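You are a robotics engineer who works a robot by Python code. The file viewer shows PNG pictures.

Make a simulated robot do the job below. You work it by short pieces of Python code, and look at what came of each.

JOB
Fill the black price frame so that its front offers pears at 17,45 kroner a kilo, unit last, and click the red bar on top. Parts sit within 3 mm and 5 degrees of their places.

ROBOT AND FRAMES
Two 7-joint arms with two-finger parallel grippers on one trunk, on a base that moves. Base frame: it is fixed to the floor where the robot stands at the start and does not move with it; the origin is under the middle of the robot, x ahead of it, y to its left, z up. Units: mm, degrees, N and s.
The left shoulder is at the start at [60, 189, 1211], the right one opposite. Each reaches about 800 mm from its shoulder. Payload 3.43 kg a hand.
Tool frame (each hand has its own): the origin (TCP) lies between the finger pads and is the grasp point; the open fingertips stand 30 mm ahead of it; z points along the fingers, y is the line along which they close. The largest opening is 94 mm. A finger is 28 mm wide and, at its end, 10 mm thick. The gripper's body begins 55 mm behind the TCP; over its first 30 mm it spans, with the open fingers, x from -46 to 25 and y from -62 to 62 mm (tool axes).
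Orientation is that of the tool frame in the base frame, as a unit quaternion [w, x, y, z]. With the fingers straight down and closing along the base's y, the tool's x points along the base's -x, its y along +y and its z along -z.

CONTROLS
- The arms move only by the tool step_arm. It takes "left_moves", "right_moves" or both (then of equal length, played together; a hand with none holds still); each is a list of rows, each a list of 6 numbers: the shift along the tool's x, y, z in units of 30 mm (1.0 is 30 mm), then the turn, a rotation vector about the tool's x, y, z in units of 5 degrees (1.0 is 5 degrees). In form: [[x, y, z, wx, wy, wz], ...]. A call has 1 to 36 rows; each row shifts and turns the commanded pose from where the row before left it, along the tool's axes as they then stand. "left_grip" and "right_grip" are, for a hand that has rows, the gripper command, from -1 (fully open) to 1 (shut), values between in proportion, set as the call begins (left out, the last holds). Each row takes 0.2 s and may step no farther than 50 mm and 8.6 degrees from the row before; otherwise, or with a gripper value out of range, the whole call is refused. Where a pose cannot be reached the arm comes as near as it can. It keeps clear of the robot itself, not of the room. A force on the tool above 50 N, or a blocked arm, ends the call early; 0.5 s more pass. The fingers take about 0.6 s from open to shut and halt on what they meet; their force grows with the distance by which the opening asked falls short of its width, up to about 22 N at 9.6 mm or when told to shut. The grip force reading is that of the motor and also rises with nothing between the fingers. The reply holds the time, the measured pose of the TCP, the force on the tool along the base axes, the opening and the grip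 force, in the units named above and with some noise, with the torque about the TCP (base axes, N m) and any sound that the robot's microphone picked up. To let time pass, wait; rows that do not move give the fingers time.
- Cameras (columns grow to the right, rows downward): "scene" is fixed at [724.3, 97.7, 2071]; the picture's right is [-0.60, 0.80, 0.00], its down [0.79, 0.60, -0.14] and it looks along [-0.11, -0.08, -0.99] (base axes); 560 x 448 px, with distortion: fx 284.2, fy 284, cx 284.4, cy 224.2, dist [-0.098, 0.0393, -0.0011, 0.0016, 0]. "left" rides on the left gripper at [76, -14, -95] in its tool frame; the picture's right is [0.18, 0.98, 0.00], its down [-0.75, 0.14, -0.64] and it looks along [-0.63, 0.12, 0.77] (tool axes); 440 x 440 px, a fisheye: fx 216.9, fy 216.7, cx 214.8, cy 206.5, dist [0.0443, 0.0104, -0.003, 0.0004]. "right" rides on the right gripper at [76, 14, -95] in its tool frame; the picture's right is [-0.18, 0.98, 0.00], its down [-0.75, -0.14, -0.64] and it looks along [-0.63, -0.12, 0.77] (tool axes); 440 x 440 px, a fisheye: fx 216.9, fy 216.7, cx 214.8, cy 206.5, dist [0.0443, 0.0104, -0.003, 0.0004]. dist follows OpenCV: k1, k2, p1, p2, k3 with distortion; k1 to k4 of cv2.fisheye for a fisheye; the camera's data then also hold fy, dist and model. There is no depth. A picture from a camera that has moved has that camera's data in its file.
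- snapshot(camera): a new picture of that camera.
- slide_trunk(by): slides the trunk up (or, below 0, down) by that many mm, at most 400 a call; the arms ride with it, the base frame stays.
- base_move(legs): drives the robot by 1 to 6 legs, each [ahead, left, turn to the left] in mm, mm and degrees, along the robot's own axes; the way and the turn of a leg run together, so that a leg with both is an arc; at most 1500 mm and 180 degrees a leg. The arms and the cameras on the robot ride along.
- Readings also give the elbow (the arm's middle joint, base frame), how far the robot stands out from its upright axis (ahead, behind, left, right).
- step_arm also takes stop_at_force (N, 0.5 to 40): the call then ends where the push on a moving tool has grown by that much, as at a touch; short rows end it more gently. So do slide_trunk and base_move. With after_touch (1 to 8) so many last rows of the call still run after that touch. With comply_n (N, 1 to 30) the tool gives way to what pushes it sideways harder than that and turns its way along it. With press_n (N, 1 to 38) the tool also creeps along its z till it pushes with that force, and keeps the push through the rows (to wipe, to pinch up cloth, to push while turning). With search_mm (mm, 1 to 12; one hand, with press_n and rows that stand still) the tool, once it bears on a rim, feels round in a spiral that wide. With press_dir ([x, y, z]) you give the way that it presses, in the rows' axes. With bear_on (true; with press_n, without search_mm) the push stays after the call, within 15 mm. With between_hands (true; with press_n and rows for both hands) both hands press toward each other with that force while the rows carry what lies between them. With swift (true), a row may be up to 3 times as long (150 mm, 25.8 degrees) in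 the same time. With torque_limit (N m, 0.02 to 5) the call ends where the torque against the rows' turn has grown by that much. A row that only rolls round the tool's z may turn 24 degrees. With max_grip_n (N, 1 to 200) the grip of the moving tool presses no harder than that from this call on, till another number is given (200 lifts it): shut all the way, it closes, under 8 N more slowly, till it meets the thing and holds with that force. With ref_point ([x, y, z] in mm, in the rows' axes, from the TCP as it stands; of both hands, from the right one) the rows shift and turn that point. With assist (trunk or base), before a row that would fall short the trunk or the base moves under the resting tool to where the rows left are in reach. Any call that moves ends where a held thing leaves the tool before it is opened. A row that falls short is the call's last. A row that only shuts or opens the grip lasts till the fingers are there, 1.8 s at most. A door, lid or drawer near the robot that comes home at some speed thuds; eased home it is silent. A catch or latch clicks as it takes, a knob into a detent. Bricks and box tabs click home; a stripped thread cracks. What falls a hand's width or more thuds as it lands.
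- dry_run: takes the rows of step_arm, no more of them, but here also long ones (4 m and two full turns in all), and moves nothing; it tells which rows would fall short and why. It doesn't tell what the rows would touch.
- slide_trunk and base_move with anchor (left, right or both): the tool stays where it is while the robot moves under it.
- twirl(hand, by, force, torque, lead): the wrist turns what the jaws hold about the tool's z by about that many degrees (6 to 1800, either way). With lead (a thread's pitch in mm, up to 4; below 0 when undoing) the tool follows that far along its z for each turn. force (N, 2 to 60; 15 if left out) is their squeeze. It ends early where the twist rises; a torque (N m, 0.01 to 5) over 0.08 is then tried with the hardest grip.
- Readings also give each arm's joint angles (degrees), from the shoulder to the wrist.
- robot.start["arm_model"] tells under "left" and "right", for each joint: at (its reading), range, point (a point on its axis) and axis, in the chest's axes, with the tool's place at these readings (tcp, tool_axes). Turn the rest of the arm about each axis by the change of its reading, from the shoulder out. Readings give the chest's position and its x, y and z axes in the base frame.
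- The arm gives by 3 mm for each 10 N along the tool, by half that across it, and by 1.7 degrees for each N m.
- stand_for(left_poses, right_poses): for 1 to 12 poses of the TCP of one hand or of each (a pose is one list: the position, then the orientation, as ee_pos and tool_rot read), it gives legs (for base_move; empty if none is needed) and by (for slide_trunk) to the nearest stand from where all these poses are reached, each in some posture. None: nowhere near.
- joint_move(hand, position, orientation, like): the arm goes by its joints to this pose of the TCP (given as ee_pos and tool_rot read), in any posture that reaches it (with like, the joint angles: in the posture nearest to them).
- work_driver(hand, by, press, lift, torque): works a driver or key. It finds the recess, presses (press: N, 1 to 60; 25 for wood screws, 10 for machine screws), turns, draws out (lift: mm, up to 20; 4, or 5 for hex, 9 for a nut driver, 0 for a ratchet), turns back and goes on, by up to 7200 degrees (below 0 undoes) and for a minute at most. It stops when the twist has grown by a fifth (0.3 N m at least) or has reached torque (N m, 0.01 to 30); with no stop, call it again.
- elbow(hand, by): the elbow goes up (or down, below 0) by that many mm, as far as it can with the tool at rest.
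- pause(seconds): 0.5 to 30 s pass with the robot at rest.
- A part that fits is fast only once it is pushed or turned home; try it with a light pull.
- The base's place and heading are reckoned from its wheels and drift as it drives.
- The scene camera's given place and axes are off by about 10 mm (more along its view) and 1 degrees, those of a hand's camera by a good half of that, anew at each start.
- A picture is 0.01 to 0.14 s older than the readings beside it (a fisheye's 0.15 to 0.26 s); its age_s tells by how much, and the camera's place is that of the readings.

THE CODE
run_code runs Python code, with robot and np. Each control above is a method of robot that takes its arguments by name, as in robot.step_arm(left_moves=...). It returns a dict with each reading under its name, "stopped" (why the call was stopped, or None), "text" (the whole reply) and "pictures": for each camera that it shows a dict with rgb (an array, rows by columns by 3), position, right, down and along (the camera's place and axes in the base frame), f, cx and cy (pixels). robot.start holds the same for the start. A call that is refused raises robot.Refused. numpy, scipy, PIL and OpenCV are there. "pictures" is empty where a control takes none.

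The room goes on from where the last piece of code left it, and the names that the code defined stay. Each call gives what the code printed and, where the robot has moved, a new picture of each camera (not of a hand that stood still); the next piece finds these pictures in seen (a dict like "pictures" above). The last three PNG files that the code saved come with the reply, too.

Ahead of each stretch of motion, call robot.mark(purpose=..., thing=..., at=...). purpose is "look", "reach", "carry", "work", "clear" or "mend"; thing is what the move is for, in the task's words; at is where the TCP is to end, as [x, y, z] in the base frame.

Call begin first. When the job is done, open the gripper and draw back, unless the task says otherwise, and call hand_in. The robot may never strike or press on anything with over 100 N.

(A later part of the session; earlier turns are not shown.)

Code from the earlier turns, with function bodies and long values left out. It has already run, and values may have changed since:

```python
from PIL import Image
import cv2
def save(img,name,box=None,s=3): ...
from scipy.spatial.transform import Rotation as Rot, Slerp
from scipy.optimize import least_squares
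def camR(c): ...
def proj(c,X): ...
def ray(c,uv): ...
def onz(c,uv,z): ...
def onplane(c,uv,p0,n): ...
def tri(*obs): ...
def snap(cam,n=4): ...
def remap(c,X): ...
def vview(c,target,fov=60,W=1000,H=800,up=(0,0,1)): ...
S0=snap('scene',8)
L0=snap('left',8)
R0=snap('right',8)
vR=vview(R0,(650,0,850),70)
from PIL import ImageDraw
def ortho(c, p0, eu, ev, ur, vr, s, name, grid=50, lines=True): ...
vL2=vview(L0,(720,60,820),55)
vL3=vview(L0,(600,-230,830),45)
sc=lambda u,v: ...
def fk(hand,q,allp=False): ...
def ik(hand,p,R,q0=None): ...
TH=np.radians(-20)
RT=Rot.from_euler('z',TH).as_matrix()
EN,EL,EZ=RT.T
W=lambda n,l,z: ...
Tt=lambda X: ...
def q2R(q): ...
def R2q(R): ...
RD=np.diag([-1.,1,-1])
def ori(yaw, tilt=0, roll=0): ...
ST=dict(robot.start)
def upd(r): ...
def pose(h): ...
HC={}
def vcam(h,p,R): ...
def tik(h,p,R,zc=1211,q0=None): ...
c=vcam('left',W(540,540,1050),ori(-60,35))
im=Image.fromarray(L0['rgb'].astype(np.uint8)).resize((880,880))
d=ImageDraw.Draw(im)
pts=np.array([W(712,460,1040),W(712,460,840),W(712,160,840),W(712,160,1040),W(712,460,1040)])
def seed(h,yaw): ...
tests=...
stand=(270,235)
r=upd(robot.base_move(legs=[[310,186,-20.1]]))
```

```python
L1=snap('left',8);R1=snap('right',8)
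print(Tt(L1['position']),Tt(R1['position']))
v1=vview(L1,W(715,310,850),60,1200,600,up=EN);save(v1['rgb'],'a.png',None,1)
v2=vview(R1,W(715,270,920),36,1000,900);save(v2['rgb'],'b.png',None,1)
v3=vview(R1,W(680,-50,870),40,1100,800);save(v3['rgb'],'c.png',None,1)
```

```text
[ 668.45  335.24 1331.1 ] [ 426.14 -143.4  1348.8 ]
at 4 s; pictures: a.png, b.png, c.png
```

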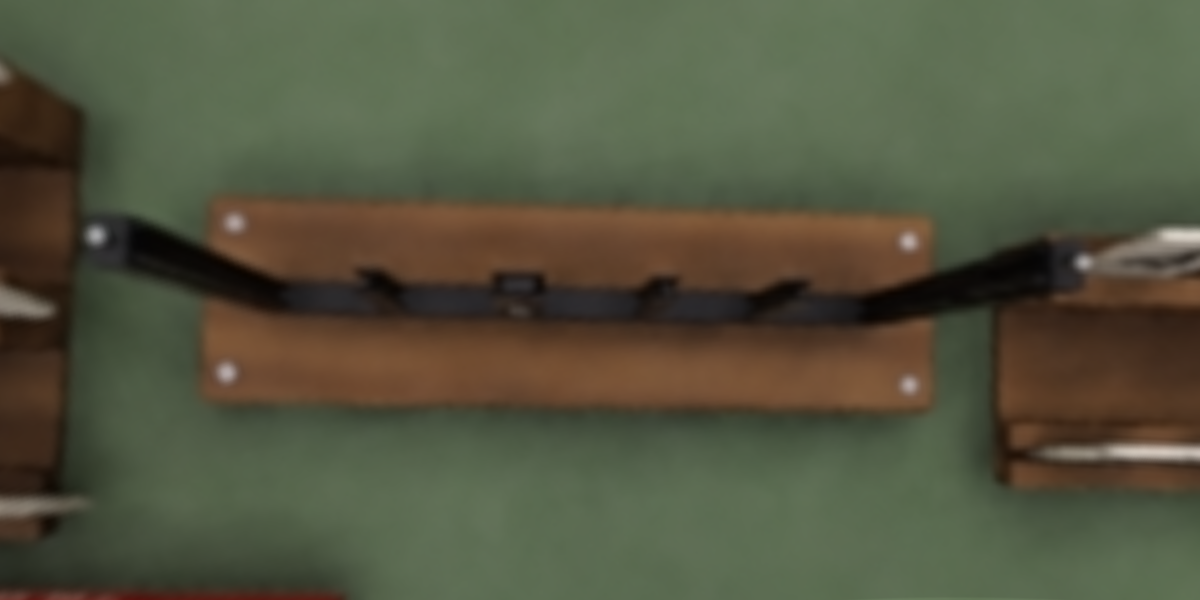

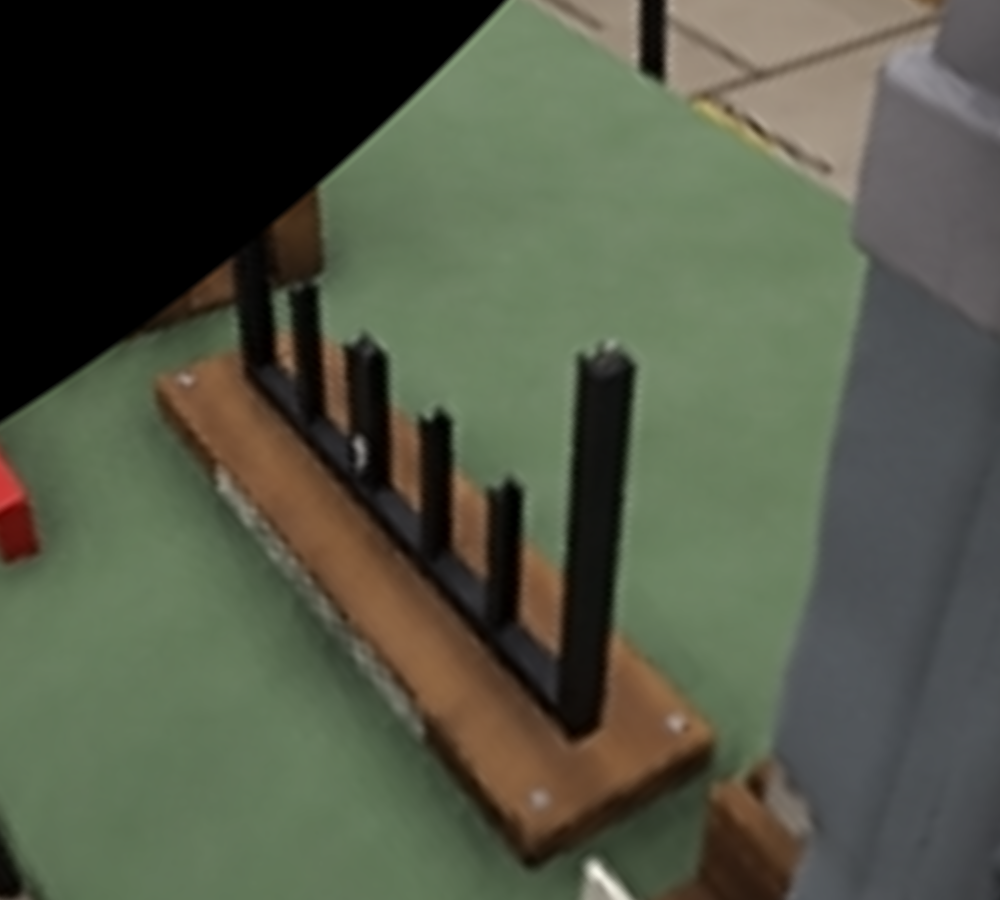

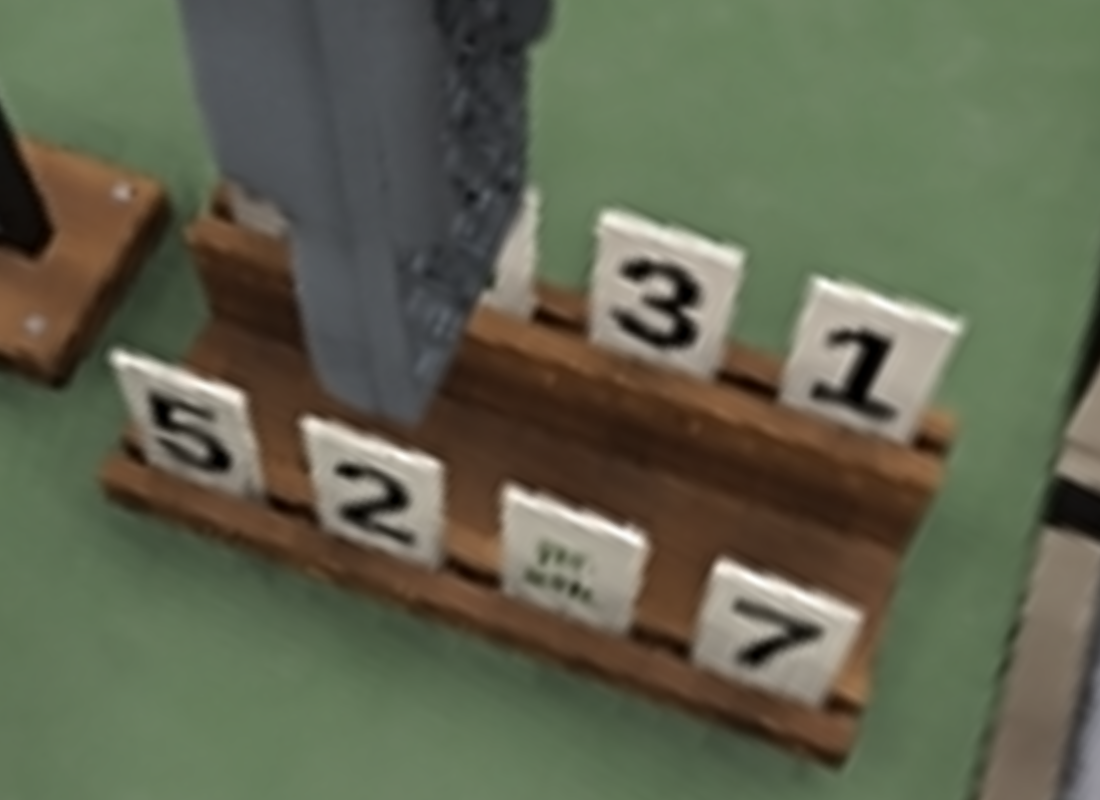

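```python
VIEWS={};OBS={}
def addview(name,c,h,pre=False): c['name']=name;c['h']=h;c['pre']=pre;VIEWS[name]=c
addview('S0',S0,'scene');addview('L0',L0,'left',True);addview('R0',R0,'right',True);addview('L1',L1,'left');addview('R1',R1,'right')
def ob(view,v,**pts):
    c=VIEWS[view]
    for k,uv in pts.items():
        OBS[(view,k)]=np.array(uv,float) if v is None else proj(v.get('src',c),v['position']+100*ray(v,uv))
ob('L1',v1,sFL=(226,372),sBL=(234,222),sFR=(909,384),sBR=(909,241),studL=(97,235),studR=(1083,262),rackFL=(1000,487),d2=(519,282),d3=(660,285),d4=(791,290),d1=(372,277))
ob('R1',v2,sFL=(186,379),sFR=(540,798),sBR=(676,722),studR=(608,347),d2=(367,346),d3=(436,417),d4=(506,486),d1=(304,289))
ob('R1',v3,t5L=(112,353),t5R=(245,392),t2L=(303,420),t2R=(443,463),tsL=(506,487),tsR=(648,536),t7L=(719,562),t7R=(864,614),t3L=(603,213),t3R=(746,252),t1L=(815,280),t1R=(963,321))
ob('R0',vR,tsL=(727,520),tsR=(778,555),t7L=(810,586),t7R=(875,633),studL=(453,157),pearR=(420,196))
ob('L0',vL3,t5L=(301,396),t5R=(408,353),t2L=(449,325),t2R=(542,286),tsL=(579,261),tsR=(662,227),tkL=(333,152),tkR=(424,118),t3L=(466,100),t4R=(288,172))
ob('L0',vL2,sFL=(206,300),d2=(445,171),d3=(556,188),d4=(661,205))
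def so(u,v): return proj(S0,np.array([1150-v,750-u,795.]))
ob('S0',None,sFL=so(530,336),sBL=so(556,267),sFR=so(850,459),sBR=so(876,387),studL=so(545,288),studR=so(879,417),t5L=so(915,516),t5R=so(969,535),t7R=so(1195,621),t1R=so(1249,534),pearL=so(161,152),pearR=so(458,264))
def corr(c,x,pre=None):
    c=dict(c);M=camR(c);p=c['position']+M@x[:3];M=M@Rot.from_rotvec(np.radians(x[3:6])).as_matrix()
    if pre is not None:
        Rz=Rot.from_euler('z',pre[2],degrees=True).as_matrix();p=Rz@p+[pre[0],pre[1],0];M=Rz@M
    c['position']=p;c['right'],c['down'],c['along']=M.T;return c
CAL={h:np.zeros(6) for h in ('left','right','scene')};PTS={};PV={};PRE=np.zeros(3);EXTRA=[]
def cc(c):
    c2=corr(c,CAL[c['h']],PRE if c.get('pre') else None)
    return corr(c2,PV[c['name']]) if c.get('name') in PV else c2
def ba(verbose=True):
    global PRE
    names=sorted({k for v,k in OBS if sum(1 for a,b in OBS if b==k)>=2});vs=sorted({v for v,k in OBS})
    X0=[PTS[k] if k in PTS else tri(*[(VIEWS[v],u) for (v,kk),u in OBS.items() if kk==k])[0] for k in names]
    idx={v:([names.index(k) for (vv,k) in OBS if vv==v and k in names],np.array([u for (vv,k),u in OBS.items() if vv==v and k in names])) for v in vs}
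    x0=np.r_[CAL['left'],CAL['right'],CAL['scene'],PRE,np.concatenate([PV.get(v,np.zeros(6)) for v in vs]),np.ravel(X0)];nv=21+6*len(vs)
    def f(x,full=False):
        cal=dict(left=x[:6],right=x[6:12],scene=x[12:18]);X=x[nv:].reshape(-1,3);out={}
        for i,v in enumerate(vs):
            c=VIEWS[v];c=corr(corr(c,cal[c['h']],x[18:21] if c['pre'] else None),x[21+6*i:27+6*i])
            out[v]=(proj(c,X[idx[v][0]])-idx[v][1]) if len(idx[v][0]) else np.zeros((0,2))
        if full: return out
        s=np.array([4,4,5,.5,.5,.5]);Pd=dict(zip(names,X))
        return np.r_[np.concatenate([o.ravel() for o in out.values()])/.35,x[:6]/s,x[6:12]/s,x[12:18]/(2.5*s),x[18:21]/[6,6,.6],(x[21:nv].reshape(-1,6)/[.4,.4,.4,.08,.08,.08]).ravel(),np.concatenate([np.ravel(e(Pd,cal)) for e in EXTRA]+[[]])]
    r=least_squares(f,x0,loss='soft_l1',f_scale=2,x_scale='jac');x=r.x
    CAL.update(left=x[:6],right=x[6:12],scene=x[12:18]);PRE=x[18:21]
    for i,v in enumerate(vs):PV[v]=x[21+6*i:27+6*i]
    PTS.update(zip(names,x[nv:].reshape(-1,3)))
    sd=np.sqrt(np.diag(np.linalg.inv(r.jac.T@r.jac)))
    for v,o in f(x,True).items():
        for j,e in zip(idx[v][0],o):
            if np.abs(e).max()>1.0: print('res',v,names[j],e)
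    print('L',CAL['left'],sd[:6]);print('R',CAL['right'],sd[6:12])
    if verbose:
        for i,k in enumerate(names):
            if verbose is True or any(k.startswith(a) for a in verbose): print(k,Tt(PTS[k]),sd[nv+3*i:nv+3*i+3])
def lev(P,cal):
    o=[]
    for grp in (['sFL','sBL','sFR','sBR'],['studL','studR'],['t5L','t5R','t2L','t2R','tsL','tsR','t7L','t7R'],['t4L','t4R','tkL','tkR','t3L','t3R','t1L','t1R'],['d1','d2','d3','d4'],['pearL','pearR']):
        z=np.array([P[k][2] for k in grp if k in P])
        if len(z)>1:o+=list((z-z.mean())/.3)
    return o
EXTRA.append(lev)
ba();print(CAL['scene'],PRE)
```

```text
L [ 2.8   1.84 -3.99  0.6  -0.34 -0.48] [3.64 3.19 4.25 0.23 0.32 0.31]
R [-2.11 -0.14  4.79 -0.87 -0.53  0.09] [3.61 3.2  4.19 0.29 0.29 0.27]
d1 [711.18 401.35 925.46] [4.19 4.65 5.72]
d2 [710.19 344.2  925.54] [4.05 4.31 5.71]
d3 [709.53 287.02 925.4 ] [3.92 4.04 5.71]
d4 [708.2  233.65 925.4 ] [3.82 3.86 5.71]
pearR [709.18 547.47 963.48] [4.88 5.8  6.1 ]
sBL [747.18 481.45 833.27] [4.74 5.48 6.5 ]
sBR [742.36 151.92 833.27] [3.97 3.94 6.5 ]
sFL [675.83 482.92 833.28] [4.52 5.54 6.49]
sFR [670.91 153.12 833.26] [3.8  3.88 6.49]
studL [ 710.98  461.89 1033.76] [4.3  4.86 5.04]
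studR [ 706.15  172.61 1033.83] [3.65 3.44 5.01]
t1R [ 727.67 -186.55  933.95] [4.11 4.35 5.86]
t2L [640.5   13.01 893.57] [3.7  3.62 5.78]
t2R [639.46 -37.55 893.4 ] [3.72 3.69 5.78]
t3L [728.67 -62.74 933.92] [3.9  3.85 5.85]
t5L [641.72  86.69 893.62] [3.66 3.62 5.77]
t5R [640.79  36.02 893.45] [3.68 3.59 5.77]
t7L [ 637.14 -136.18  893.44] [3.91 3.96 5.78]
t7R [ 636.74 -184.4   893.53] [4.   4.18 5.78]
tsL [639.91 -61.16 893.43] [3.75 3.72 5.78]
tsR [ 638.06 -109.71  893.55] [3.84 3.91 5.78]
[ 2.1   0.04  7.71  0.15  0.44 -0.12] [-1.97  2.09  0.05]
at 4 s; pictures: none, as the robot has not moved
```

```python
def dense(p0,R0_,wps,blend=40):
    # wps: list of (p,R or None); corners rounded; orientation spread over the way
    P_=[np.array(p0,float)]+[np.array(w[0],float) for w in wps]
    seg=[np.linalg.norm(b-a) for a,b in zip(P_[:-1],P_[1:])];cum=np.r_[0,np.cumsum(np.maximum(seg,1e-3))]
    s=np.linspace(0,cum[-1],800);X=np.stack([np.interp(s,cum,[p[i] for p in P_]) for i in range(3)],1)
    for i in range(1,len(P_)-1):
        b=wps[i-1][2] if len(wps[i-1])>2 else blend
        b=min(b,seg[i-1]*(1 if i==1 else .5),seg[i]*(1 if i==len(P_)-2 else .5))
        if b<=0: continue
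        A=P_[i]+(P_[i-1]-P_[i])*b/seg[i-1];B=P_[i]+(P_[i+1]-P_[i])*b/seg[i]
        m=np.abs(s-cum[i])<b;t=((s[m]-cum[i]+b)/(2*b))[:,None];X[m]=(1-t)**2*A+2*t*(1-t)*P_[i]+t*t*B
    kt=[0]+[cum[i+1] for i,w in enumerate(wps) if w[1] is not None];kr=[R0_]+[w[1] for w in wps if w[1] is not None]
    if kt[-1]<cum[-1]: kt.append(cum[-1]);kr.append(kr[-1])
    return s,X,Slerp(kt,Rot.from_matrix(kr))
def cost(dn,v,w):
    s,X,sl=dn;Rr=sl(s);a=np.degrees((Rr[:-1].inv()*Rr[1:]).magnitude())
    return np.r_[0,np.cumsum(np.maximum(np.linalg.norm(np.diff(X,axis=0),axis=1)/v,a/w)+1e-9)]
def mkrows(dn,c,n):
    s,X,sl=dn
    wt=np.minimum(1,np.minimum(np.arange(n)+.7,n-np.arange(n)-.3)/2.6);u=np.r_[0,np.cumsum(wt)]/wt.sum()
    si=np.clip(np.interp(u*c[-1],c,s),0,s[-1]);Xi=np.stack([np.interp(si,s,X[:,i]) for i in range(3)],1);Ri=sl(si)
    return [[float(a) for a in np.r_[Ri[i].inv().apply(Xi[i+1]-Xi[i])/30,np.degrees((Ri[i].inv()*Ri[i+1]).as_rotvec())/5]] for i in range(n)]
def plan(left=None,right=None,v=36,w=7.5,n=None):
    D={h:dense(*pose(h),wp) for h,wp in (('left',left),('right',right)) if wp}
    C={h:cost(d,v,w) for h,d in D.items()};m=max(c[-1] for c in C.values())
    if n is None: n=min(36,int(np.ceil(m+min(2.2,1+m))))
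    return {h+'_moves':mkrows(D[h],C[h],n) for h in D}
def ang(R):
    # yaw, tilt, roll as in ori()
    e=Rot.from_matrix(RT.T@R@RD.T).as_euler('ZXY',degrees=True);return np.array([e[0],-e[2],e[1]])
def rep(r,hs):
    for h in hs:
        p,R=pose(h);print(h,'pos',Tt(p),'ang',ang(R),'F',Tt(ST[h+'_ft_force']),'M',Tt(ST[h+'_moment']),'w',ST[h+'_width'],ST[h+'_finger_force'],'q',ST[h+'_joint angles'])
    print('stopped:',r['stopped'],'| chest',ST['chest position'],[l for l in r['text'].split('\n') if not l.startswith(('left_','right_','chest','stands','robot x','trunk'))])
G=lambda mm: float(1-2*mm/94)
def go(left=None,right=None,v=36,w=7.5,n=None,dry=False,**kw):
    a=plan(left,right,v,w,n)
    if dry: print(len(list(a.values())[0]),robot.dry_run(**a)['text']);return
    r=upd(robot.step_arm(**a,**kw));rep(r,[k[:-6] for k in a]);return r
def mark(p,t,at): robot.mark(purpose=p,thing=t,at=[float(round(x,1)) for x in at])
YAW=-0.95
wl=[(W(545,545,1050),ori(-52,35))];wr=[(W(637,-160,968),ori(90+YAW))]
go(wl,wr,dry=True)
```

```text
15 every row is in reach
at 4 s; pictures: scene
```

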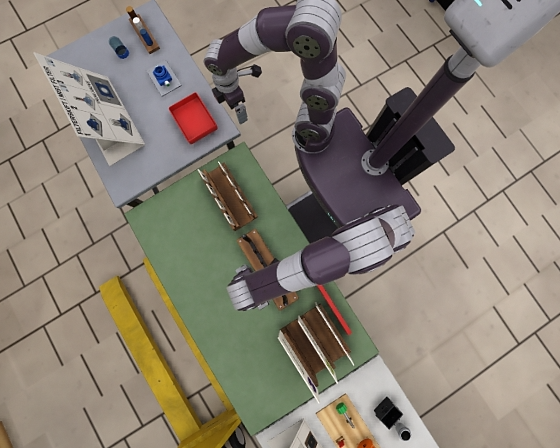

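```python
mark('reach','tile 7',W(637,-160,905))
go(wl,wr,right_grip=G(30))
L2=snap('left',8);R2=snap('right',8);addview('L2',L2,'left');addview('R2',R2,'right')
v4=vview(L2,W(712,335,925),50,1100,1100);save(v4['rgb'],'a.png',None,1)
v5=vview(R2,W(670,-120,893),85,1100,1100);save(v5['rgb'],'b.png',None,1)
```

```text
left pos [ 543.39  546.4  1051.2 ] ang [-52.13  34.98  -0.17] F [-0.94 -0.34  0.8 ] M [ 0.    0.02 -0.01] w 94.1 0.1 q [58.9, 3.1, 68.2, 97.3, 56.1, 40.2, -163.2]
right pos [ 634.   -157.78  967.3 ] ang [88.97  0.09 -0.06] F [-0.08  0.5  -0.2 ] M [-0.02  0.02  0.  ] w 30.2 0.1 q [33.3, 48.6, 19.4, 101.9, 0.8, 10.1, -123.5]
stopped: None | chest [337.1, 123.7, 1299.2] ['clock: 8.6', "left joints allow a turn about the tool's z of: [20.0, -360.0]", "right joints allow a turn about the tool's z of: [290.0, -50.0]"]
at 9 s; pictures: scene, right, left, a.png, b.png
```

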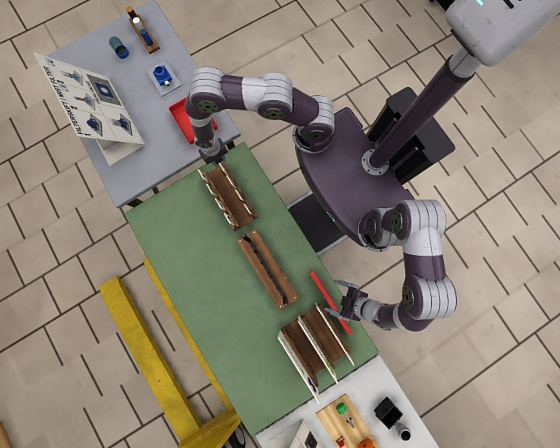

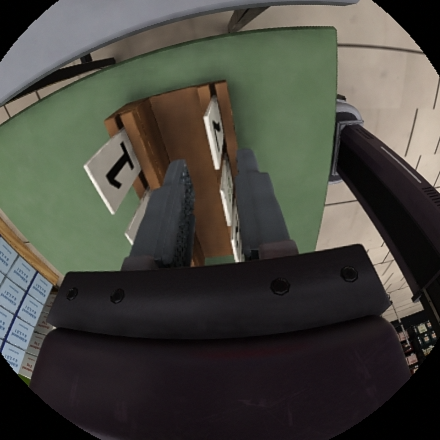

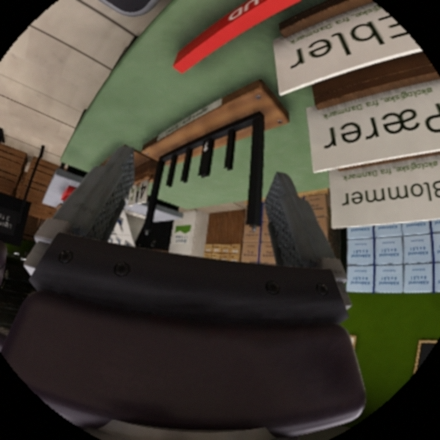

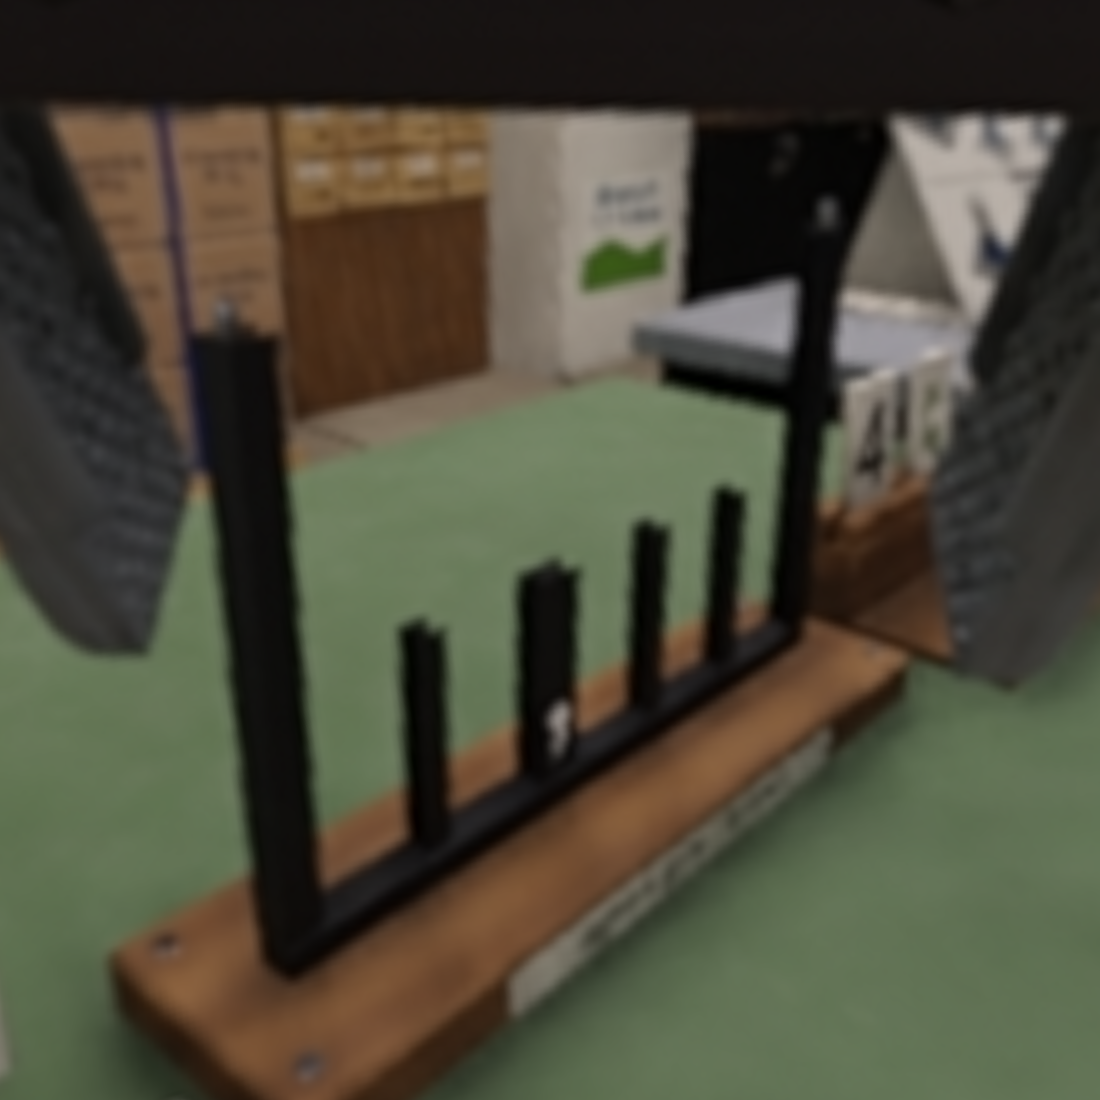

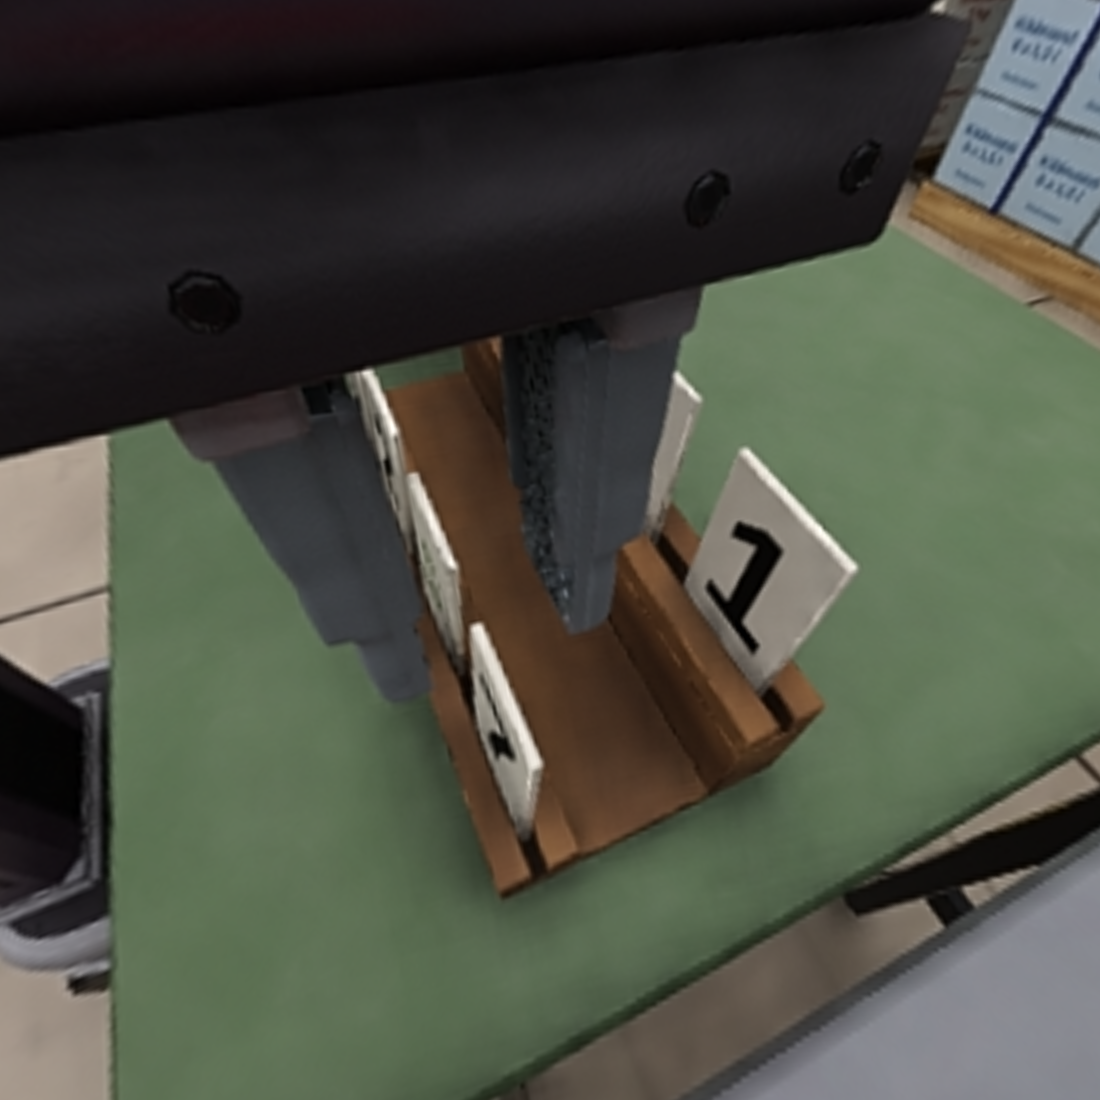

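```python
Ls=[robot.snapshot(camera='right')['pictures']['right'] for i in range(6)]
print(np.array([Tt(c['position']) for c in Ls]));print(np.array([c['along'] for c in Ls])*100)
def tcp_from(c):
    h=c['h'];R=camR(c)@HC[h][1].T;return c['position']-R@HC[h][0],R
print(Tt(tcp_from(R2)[0]),ang(tcp_from(R2)[1]))
def crop(c,box,s,name=None,gain=1,gamma=1,pts=None):
    # exact: out pixel (u,v) is raw pixel (x0+u/s, y0+v/s)
    u,v=np.meshgrid(np.arange(box[0],box[2],1/s),np.arange(box[1],box[3],1/s))
    a=np.clip(cv2.remap(np.asarray(c['rgb'],np.float32),u.astype(np.float32),v.astype(np.float32),cv2.INTER_CUBIC),0,255)
    a=np.clip(255*(a*gain/255)**gamma,0,255);im=Image.fromarray(a.astype(np.uint8))
    if pts is not None:
        d=ImageDraw.Draw(im)
        for p in pts:
            x,y=(np.array(p)-box[:2])*s;d.ellipse([x-2,y-2,x+2,y+2],outline=(255,0,0))
    if name: im.save(name)
    return im
crop(R2,(70,70,290,310),5,'a.png',gamma=.7)
crop(R1,(50,120,380,320),4,'b.png',gamma=.7)
crop(L1,(40,125,370,325),4,'c.png',gamma=.7)
```

```text
[[ 617.66 -233.64 1063.2 ]
 [ 617.66 -233.64 1063.2 ]
 [ 617.66 -233.64 1063.2 ]
 [ 617.66 -233.64 1063.2 ]
 [ 617.66 -233.64 1063.2 ]
 [ 617.66 -233.64 1063.2 ]]
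[[ 33.72  54.71 -76.61]
 [ 33.72  54.71 -76.61]
 [ 33.72  54.71 -76.61]
 [ 33.72  54.71 -76.61]
 [ 33.72  54.71 -76.61]
 [ 33.72  54.71 -76.61]]
[ 633.84 -157.35  967.34] [89.06  0.09 -0.07]
at 9 s; pictures: a.png, b.png, c.png
```

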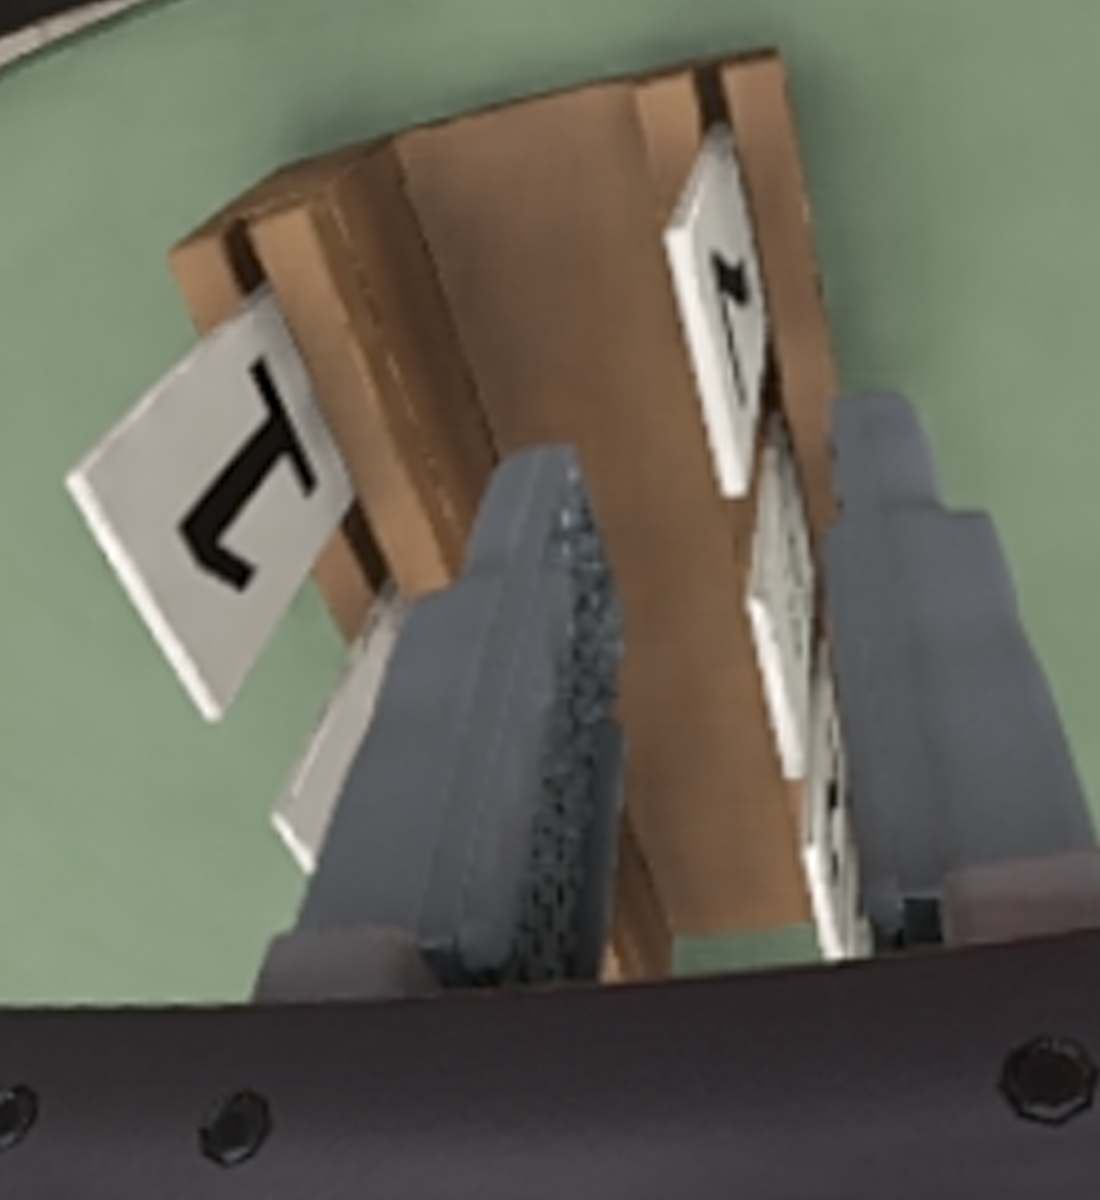

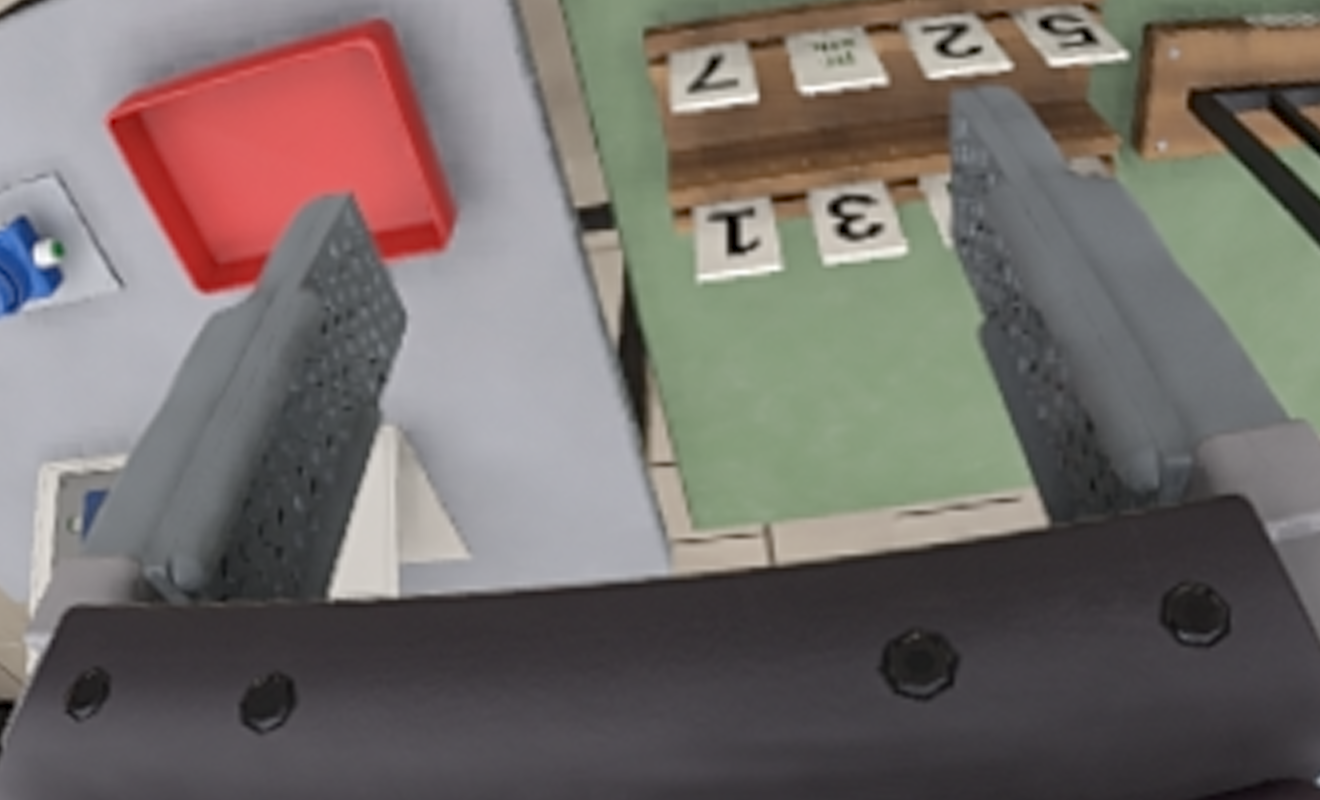

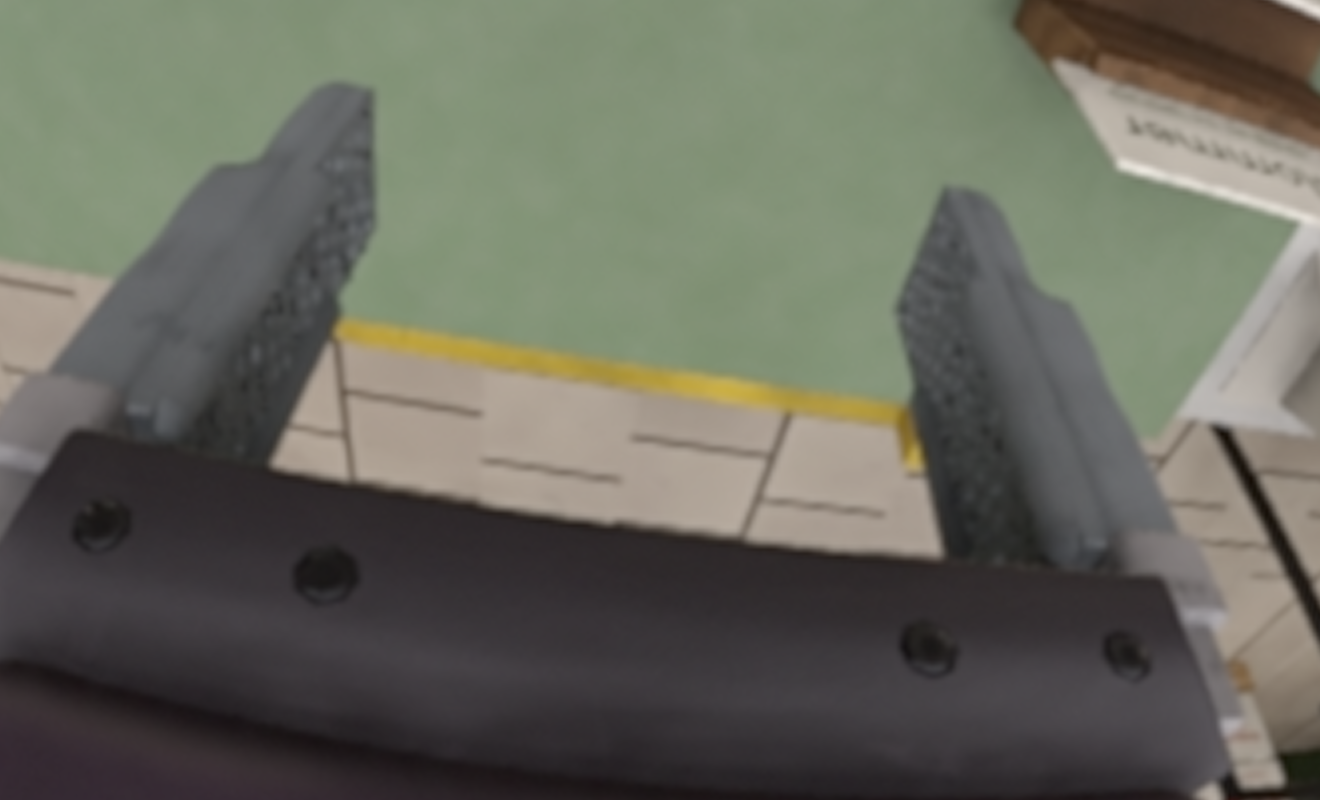

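```python
print(np.abs(Ls[0]['rgb'].astype(float)-Ls[1]['rgb']).mean())
for h,c in (('left',L2),('right',R2)):
    p,R=pose(h);print(R.T@(c['position']-p));print(np.degrees(Rot.from_matrix((R.T@camR(c))@HC[h][1].T).as_rotvec()))
Mx=np.diag([1,-1,1.]);
Rr=Rot.from_matrix([HC['right'][1],Mx@HC['left'][1]@np.diag([-1,1,1]),pose('right')[1].T@camR(R2),Mx@pose('left')[1].T@camR(L2)@np.diag([-1,1,1])]).mean().as_matrix()
HC={'right':(np.array([76.2,14.3,-95.4]),Rr),'left':(np.array([76.2,-14.3,-95.4]),Mx@Rr@np.diag([-1,1,1]))}
AUX=dict(fa=[12.,12.,2],fz=[29.,29.,1],xs=[25.,25,3],y1=[23.,23,20],y2=[45.,45,20],zs=[-65.,-65,20])  # value, prior, sd
def hcam(h,cal): return corr(vcam(h,np.zeros(3),np.eye(3)),cal[h])
FO={'right':[(1,-47.05,137.75,169),(-1,-47.05,151.5,200.5),(1,47.05,287.75,143.25),(-1,47.05,288.25,180.75),(1,-15.1,184.6,159.2),(-1,-15.1,194.4,196),(1,15.1,236.6,149.6)],
    'left':[(1,-47.05,40+373/4,125+90/4),(-1,-47.05,40+375/4,125+232/4),(1,47.05,40+945/4,125+187/4),(-1,47.05,40+897/4,125+312/4)]}
SO={'right':np.array([(87,693),(268,702),(919,663),(1196,614)])/4+[50,120],'left':np.array([(101,523),(326,574),(929,649),(1128,656)])/4+[40,125]}
def fing(P,cal):
    o=[]
    for h in FO:
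        c=hcam(h,cal);F=np.array(FO[h])
        o+=list(((proj(c,np.stack([F[:,0]*P['fa'],F[:,1],0*F[:,0]+P['fz']],1))-F[:,2:])/[.4,.7]).ravel())
        o+=list((proj(c,[[P['xs'],y,P['zs']] for y in (-P['y2'],-P['y1'],P['y1'],P['y2'])])-SO[h]).ravel()/.35)
    return o
EXTRA.append(fing)
def ba(verbose=True):
    global PRE
    names=sorted({k for v,k in OBS if sum(1 for a,b in OBS if b==k)>=2});vs=sorted({v for v,k in OBS});ax=list(AUX);A=np.array([AUX[a] for a in ax],float)
    X0=[PTS[k] if k in PTS else tri(*[(cc(VIEWS[v]),u) for (v,kk),u in OBS.items() if kk==k])[0] for k in names]
    idx={v:([names.index(k) for (vv,k) in OBS if vv==v and k in names],np.array([u for (vv,k),u in OBS.items() if vv==v and k in names])) for v in vs}
    x0=np.r_[CAL['left'],CAL['right'],CAL['scene'],PRE,np.concatenate([PV.get(v,np.zeros(6)) for v in vs]),np.ravel(X0),A[:,0]];nv=21+6*len(vs);na=nv+3*len(names)
    def f(x,full=False):
        cal=dict(left=x[:6],right=x[6:12],scene=x[12:18]);X=x[nv:na].reshape(-1,3);out={}
        for i,v in enumerate(vs):
            c=VIEWS[v];c=corr(corr(c,cal[c['h']],x[18:21] if c['pre'] else None),x[21+6*i:27+6*i]);cal[v]=c
            out[v]=(proj(c,X[idx[v][0]])-idx[v][1]) if len(idx[v][0]) else np.zeros((0,2))
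        s=np.array([4,4,5,.5,.5,.5]);Pd=dict(zip(names,X));Pd.update(zip(ax,x[na:]))
        if full: return out,{e.__name__:np.ravel(e(Pd,cal)) for e in EXTRA}
        return np.r_[np.concatenate([o.ravel() for o in out.values()])/.35,x[:6]/s,x[6:12]/s,x[12:18]/(2.5*s),x[18:21]/[6,6,.6],(x[21:nv].reshape(-1,6)/[.4,.4,.4,.08,.08,.08]).ravel(),(x[na:]-A[:,1])/A[:,2],np.concatenate([np.ravel(e(Pd,cal)) for e in EXTRA]+[[]])]
    r=least_squares(f,x0,loss='soft_l1',f_scale=2,x_scale='jac',max_nfev=25,ftol=1e-5);x=r.x
    CAL.update(left=x[:6],right=x[6:12],scene=x[12:18]);PRE=x[18:21]
    for i,v in enumerate(vs):PV[v]=x[21+6*i:27+6*i]
    for i,a in enumerate(ax):AUX[a][0]=x[na+i]
    PTS.update(zip(names,x[nv:na].reshape(-1,3)))
    sd=np.sqrt(np.diag(np.linalg.inv(r.jac.T@r.jac)));out,ex=f(x,True)
    for v,o in out.items():
        for j,e in zip(idx[v][0],o):
            if np.abs(e).max()>1.0: print('res',v,names[j],e)
    for k,e in ex.items(): print(k,'rms %.2f max %.2f'%(np.sqrt((e**2).mean()),np.abs(e).max()),end='; ')
    print({a:round(float(AUX[a][0]),2) for a in ax})
    print('L',CAL['left'],sd[:6]);print('R',CAL['right'],sd[6:12])
    if verbose:
        for i,k in enumerate(names):
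            if verbose is True or any(k.startswith(a) for a in verbose): print(k,Tt(PTS[k]),sd[nv+3*i:nv+3*i+3])
def obc(view,box,s,**pts):
    for k,uv in pts.items(): OBS[(view,k)]=np.array(uv,float)/s+box[:2]
obc('R2',(70,70),5,t7R=(678,233),t7L=(735,495),tsR=(757,598),tsL=(794,776),t2R=(810,850),t1R=(76,478),t1L=(213,719),t3R=(279,818))
ob('L2',v4,sFL=(307,1065),sBL=(166,944),sFR=(872,654),studL=(225,309),studR=(827,209),d1=(423,626),d2=(548,570),d3=(651,523),d4=(729,490),t4R=(893,366),t4L=(846,384))
ba()
```

```text
6.4946556473829204
[ 76.44 -14.64 -94.67]
[ 0.02  0.29 -0.03]
[ 75.99  14.86 -96.04]
[ 0.01  0.01 -0.09]
res R0 tsR [-1.19 -0.85]
lev rms 0.21 max 0.43; fing rms 1.17 max 4.65; {'fa': 13.48, 'fz': 27.54, 'xs': 23.5, 'y1': 21.32, 'y2': 38.9, 'zs': -64.15}
L [ 8.67  2.47  2.07  0.91 -0.22 -0.64] [0.17 0.81 0.95 0.11 0.09 0.08]
R [ 1.77 -0.29  9.03 -0.57 -0.46 -0.15] [0.24 0.82 0.94 0.12 0.08 0.07]
d1 [710.42 408.14 919.13] [0.79 0.82 1.15]
d2 [709.26 350.32 919.27] [0.77 0.75 1.16]
d3 [708.53 292.64 919.24] [0.82 0.81 1.17]
d4 [707.42 239.26 919.15] [0.79 0.85 1.17]
pearR [708.81 555.12 955.79] [1.7  1.68 2.31]
sBL [746.01 488.72 825.76] [1.04 0.94 1.19]
sBR [741.72 157.61 825.79] [1.01 0.95 1.2 ]
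sFL [674.76 490.07 825.81] [0.91 0.83 1.17]
sFR [669.94 158.77 825.71] [0.87 0.89 1.19]
studL [ 711.1   469.14 1026.75] [0.7  0.76 1.17]
studR [ 706.89  178.   1026.78] [0.69 0.76 1.21]
t1L [ 727.24 -132.22  930.16] [1.03 0.59 1.37]
t1R [ 726.12 -180.55  930.14] [0.93 0.54 1.37]
t2L [640.32  17.89 887.59] [1.09 0.9  1.3 ]
t2R [639.32 -32.44 887.53] [0.71 0.75 1.29]
t3L [727.42 -57.51 930.01] [1.06 0.98 1.37]
t3R [ 727.41 -107.24  930.19] [1.07 0.66 1.37]
t4R [728.31  41.37 930.06] [1.29 1.5  1.37]
t5L [641.21  91.88 887.62] [1.03 0.89 1.3 ]
t5R [640.38  41.03 887.47] [1.   0.83 1.3 ]
t7L [ 637.59 -130.71  887.5 ] [0.63 0.59 1.3 ]
t7R [ 636.73 -179.79  887.55] [0.59 0.52 1.3 ]
tsL [639.26 -57.06 887.37] [0.69 0.69 1.29]
tsR [ 638.17 -106.46  887.4 ] [0.64 0.64 1.29]
at 9 s; pictures: none, as the robot has not moved
```

```python
def setframe():
    global FC,FL,FN,FYAW
    d=(PTS['studL']-PTS['studR'])+(PTS['sFL']-PTS['sFR'])+(PTS['sBL']-PTS['sBR']);d[2]=0;FL=d/np.linalg.norm(d);FN=np.cross(FL,EZ)
    FC=np.mean([PTS[k] for k in ('studL','studR','studL','studR','sFL','sFR','sBL','sBR')],0);FC[2]=0
    FYAW=np.degrees(np.arctan2(*Tt(FN)[1::-1]));print('frame',Tt(FC),FYAW)
def F(n,l,z): return FC+n*FN+l*FL+z*EZ
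def Ft(X): X=np.asarray(X)-FC;return np.stack([X@FN,X@FL,X@EZ],-1)
setframe()
for k in ('studL','d1','d2','d3','d4','studR','sFL','sBL','sFR','sBR'):print(k,Ft(PTS[k]))
def bright(c,g=.6,k=1): c=dict(c);c['rgb']=255*np.clip(c['rgb']*k/255,0,1)**g;return c
ortho(bright(cc(L2)),F(-7,0,0),-FL,EZ,(-180,180),(790,1050),3.5,'a.png',10)
ortho(bright(cc(R2),.8),W(725,0,0),-EL,EZ,(90,210),(800,950),7,'b.png',10)
ortho(bright(cc(R1),.8),W(637,0,0),-EL,EZ,(-110,210),(790,900),4,'c.png',10);
```

```text
frame [708.55 323.68   0.  ] -0.8002525434930262
studL [   0.51  145.48 1026.75]
d1 [  0.69  84.48 919.13]
d2 [  0.34  26.64 919.27]
d3 [  0.41 -31.04 919.24]
d4 [  0.05 -84.43 919.15]
studR [   0.38 -145.69 1026.78]
sFL [-36.11 165.9  825.81]
sBL [ 35.15 165.54 825.76]
sFR [ -36.31 -165.43  825.71]
sBR [  35.48 -165.59  825.79]
at 9 s; pictures: a.png, b.png, c.png
```

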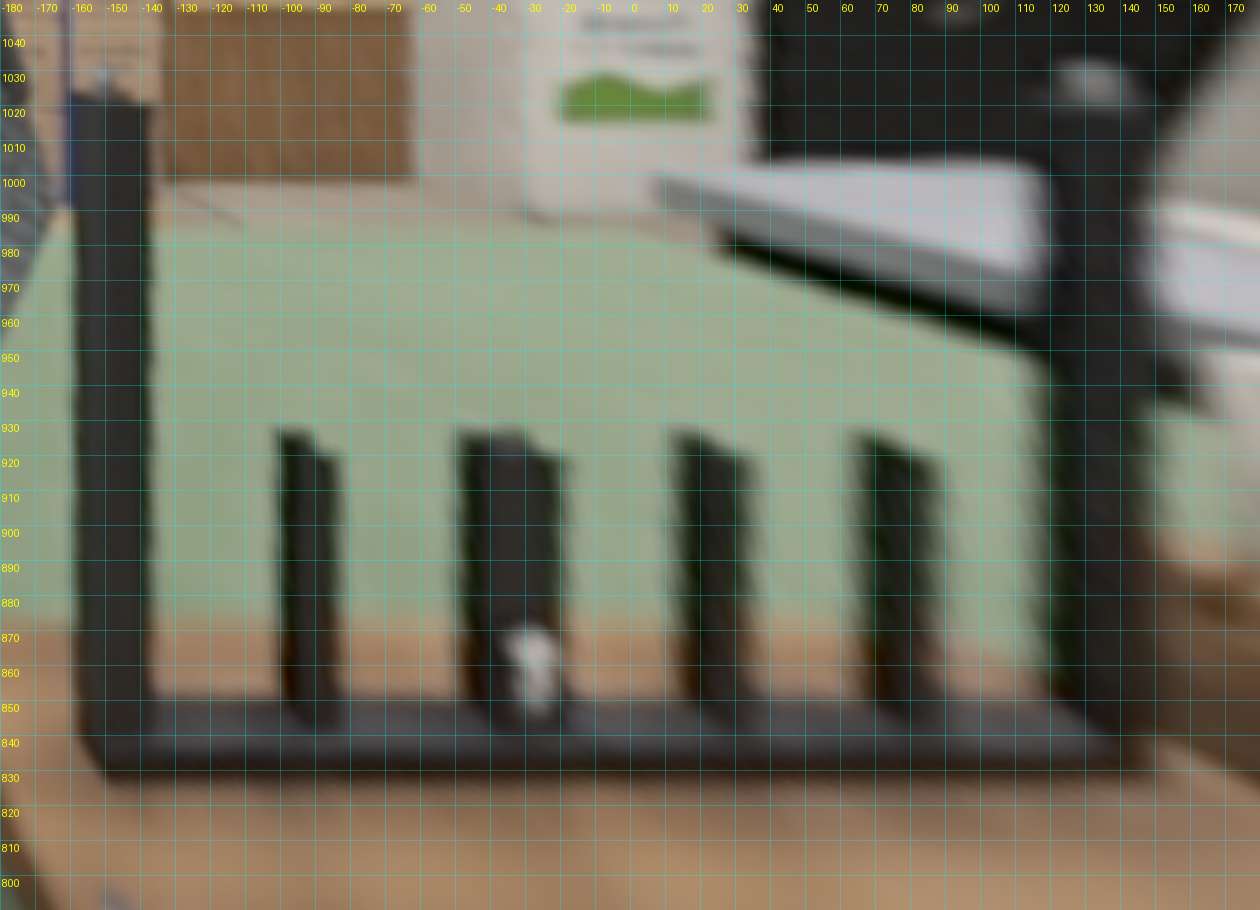

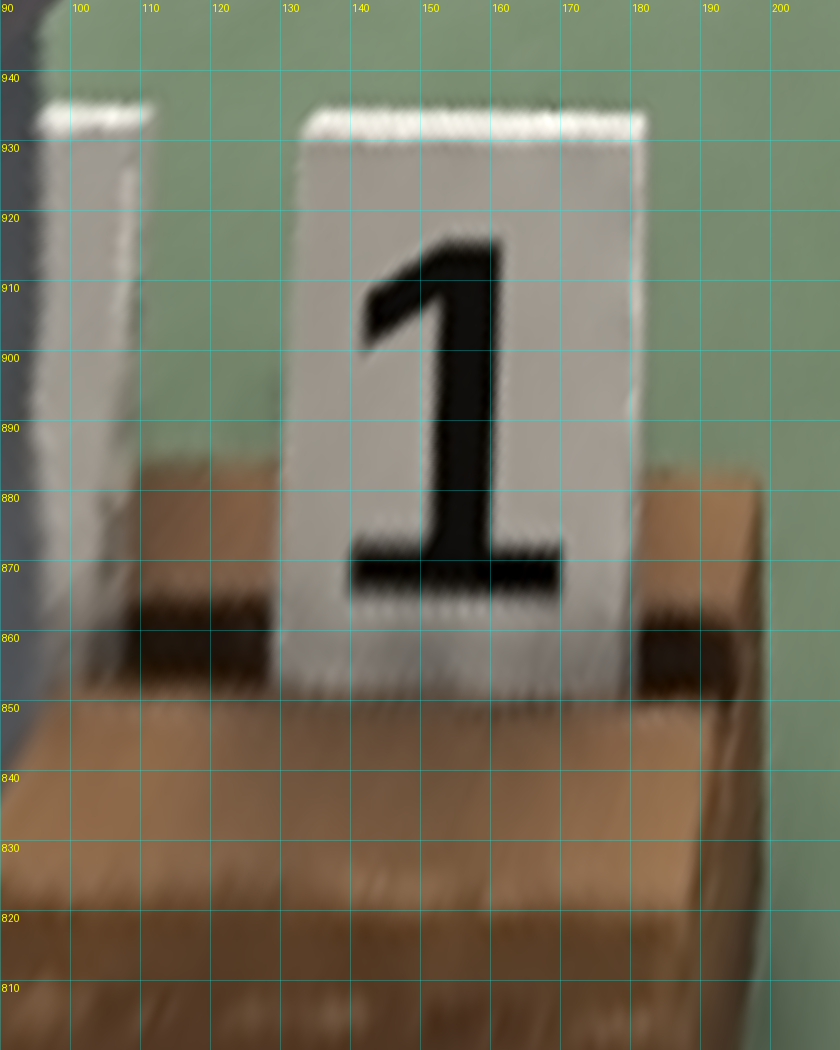

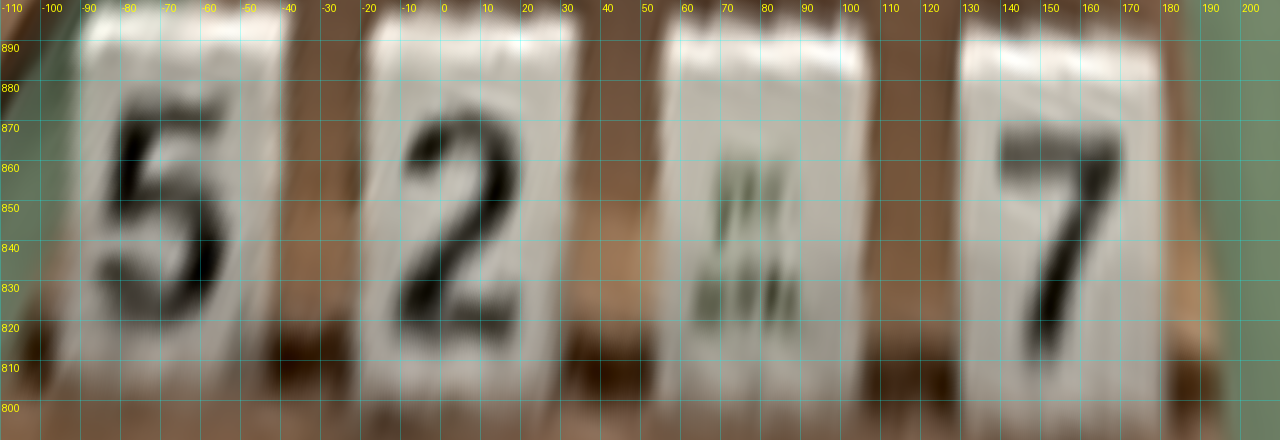

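```python
obc('R2',(70,70),5,rFR=(778,50),gF=(707,69),gB=(232,224),rBR=(169,253))
crop(R1,(200,108,280,198),12,'a.png',gamma=.7)
crop(R0,(215,188,295,268),12,'b.png',gamma=.7)
v6=vview(cc(L1),W(680,-10,850),30,1200,700,up=EN);save(v6['rgb'],'c.png',None,1)
for z in (810,820,830): print(z,Tt(onz(cc(R2),OBS[('R2','gF')],z)),Tt(onz(cc(R2),OBS[('R2','gB')],z+43)))
```

```text
810 [ 631.04 -193.16  810.  ] [ 726.06 -194.78  853.  ]
820 [ 630.49 -194.58  820.  ] [ 720.72 -196.43  863.  ]
830 [ 629.94 -196.    830.  ] [ 715.37 -198.08  873.  ]
at 9 s; pictures: a.png, b.png, c.png
```

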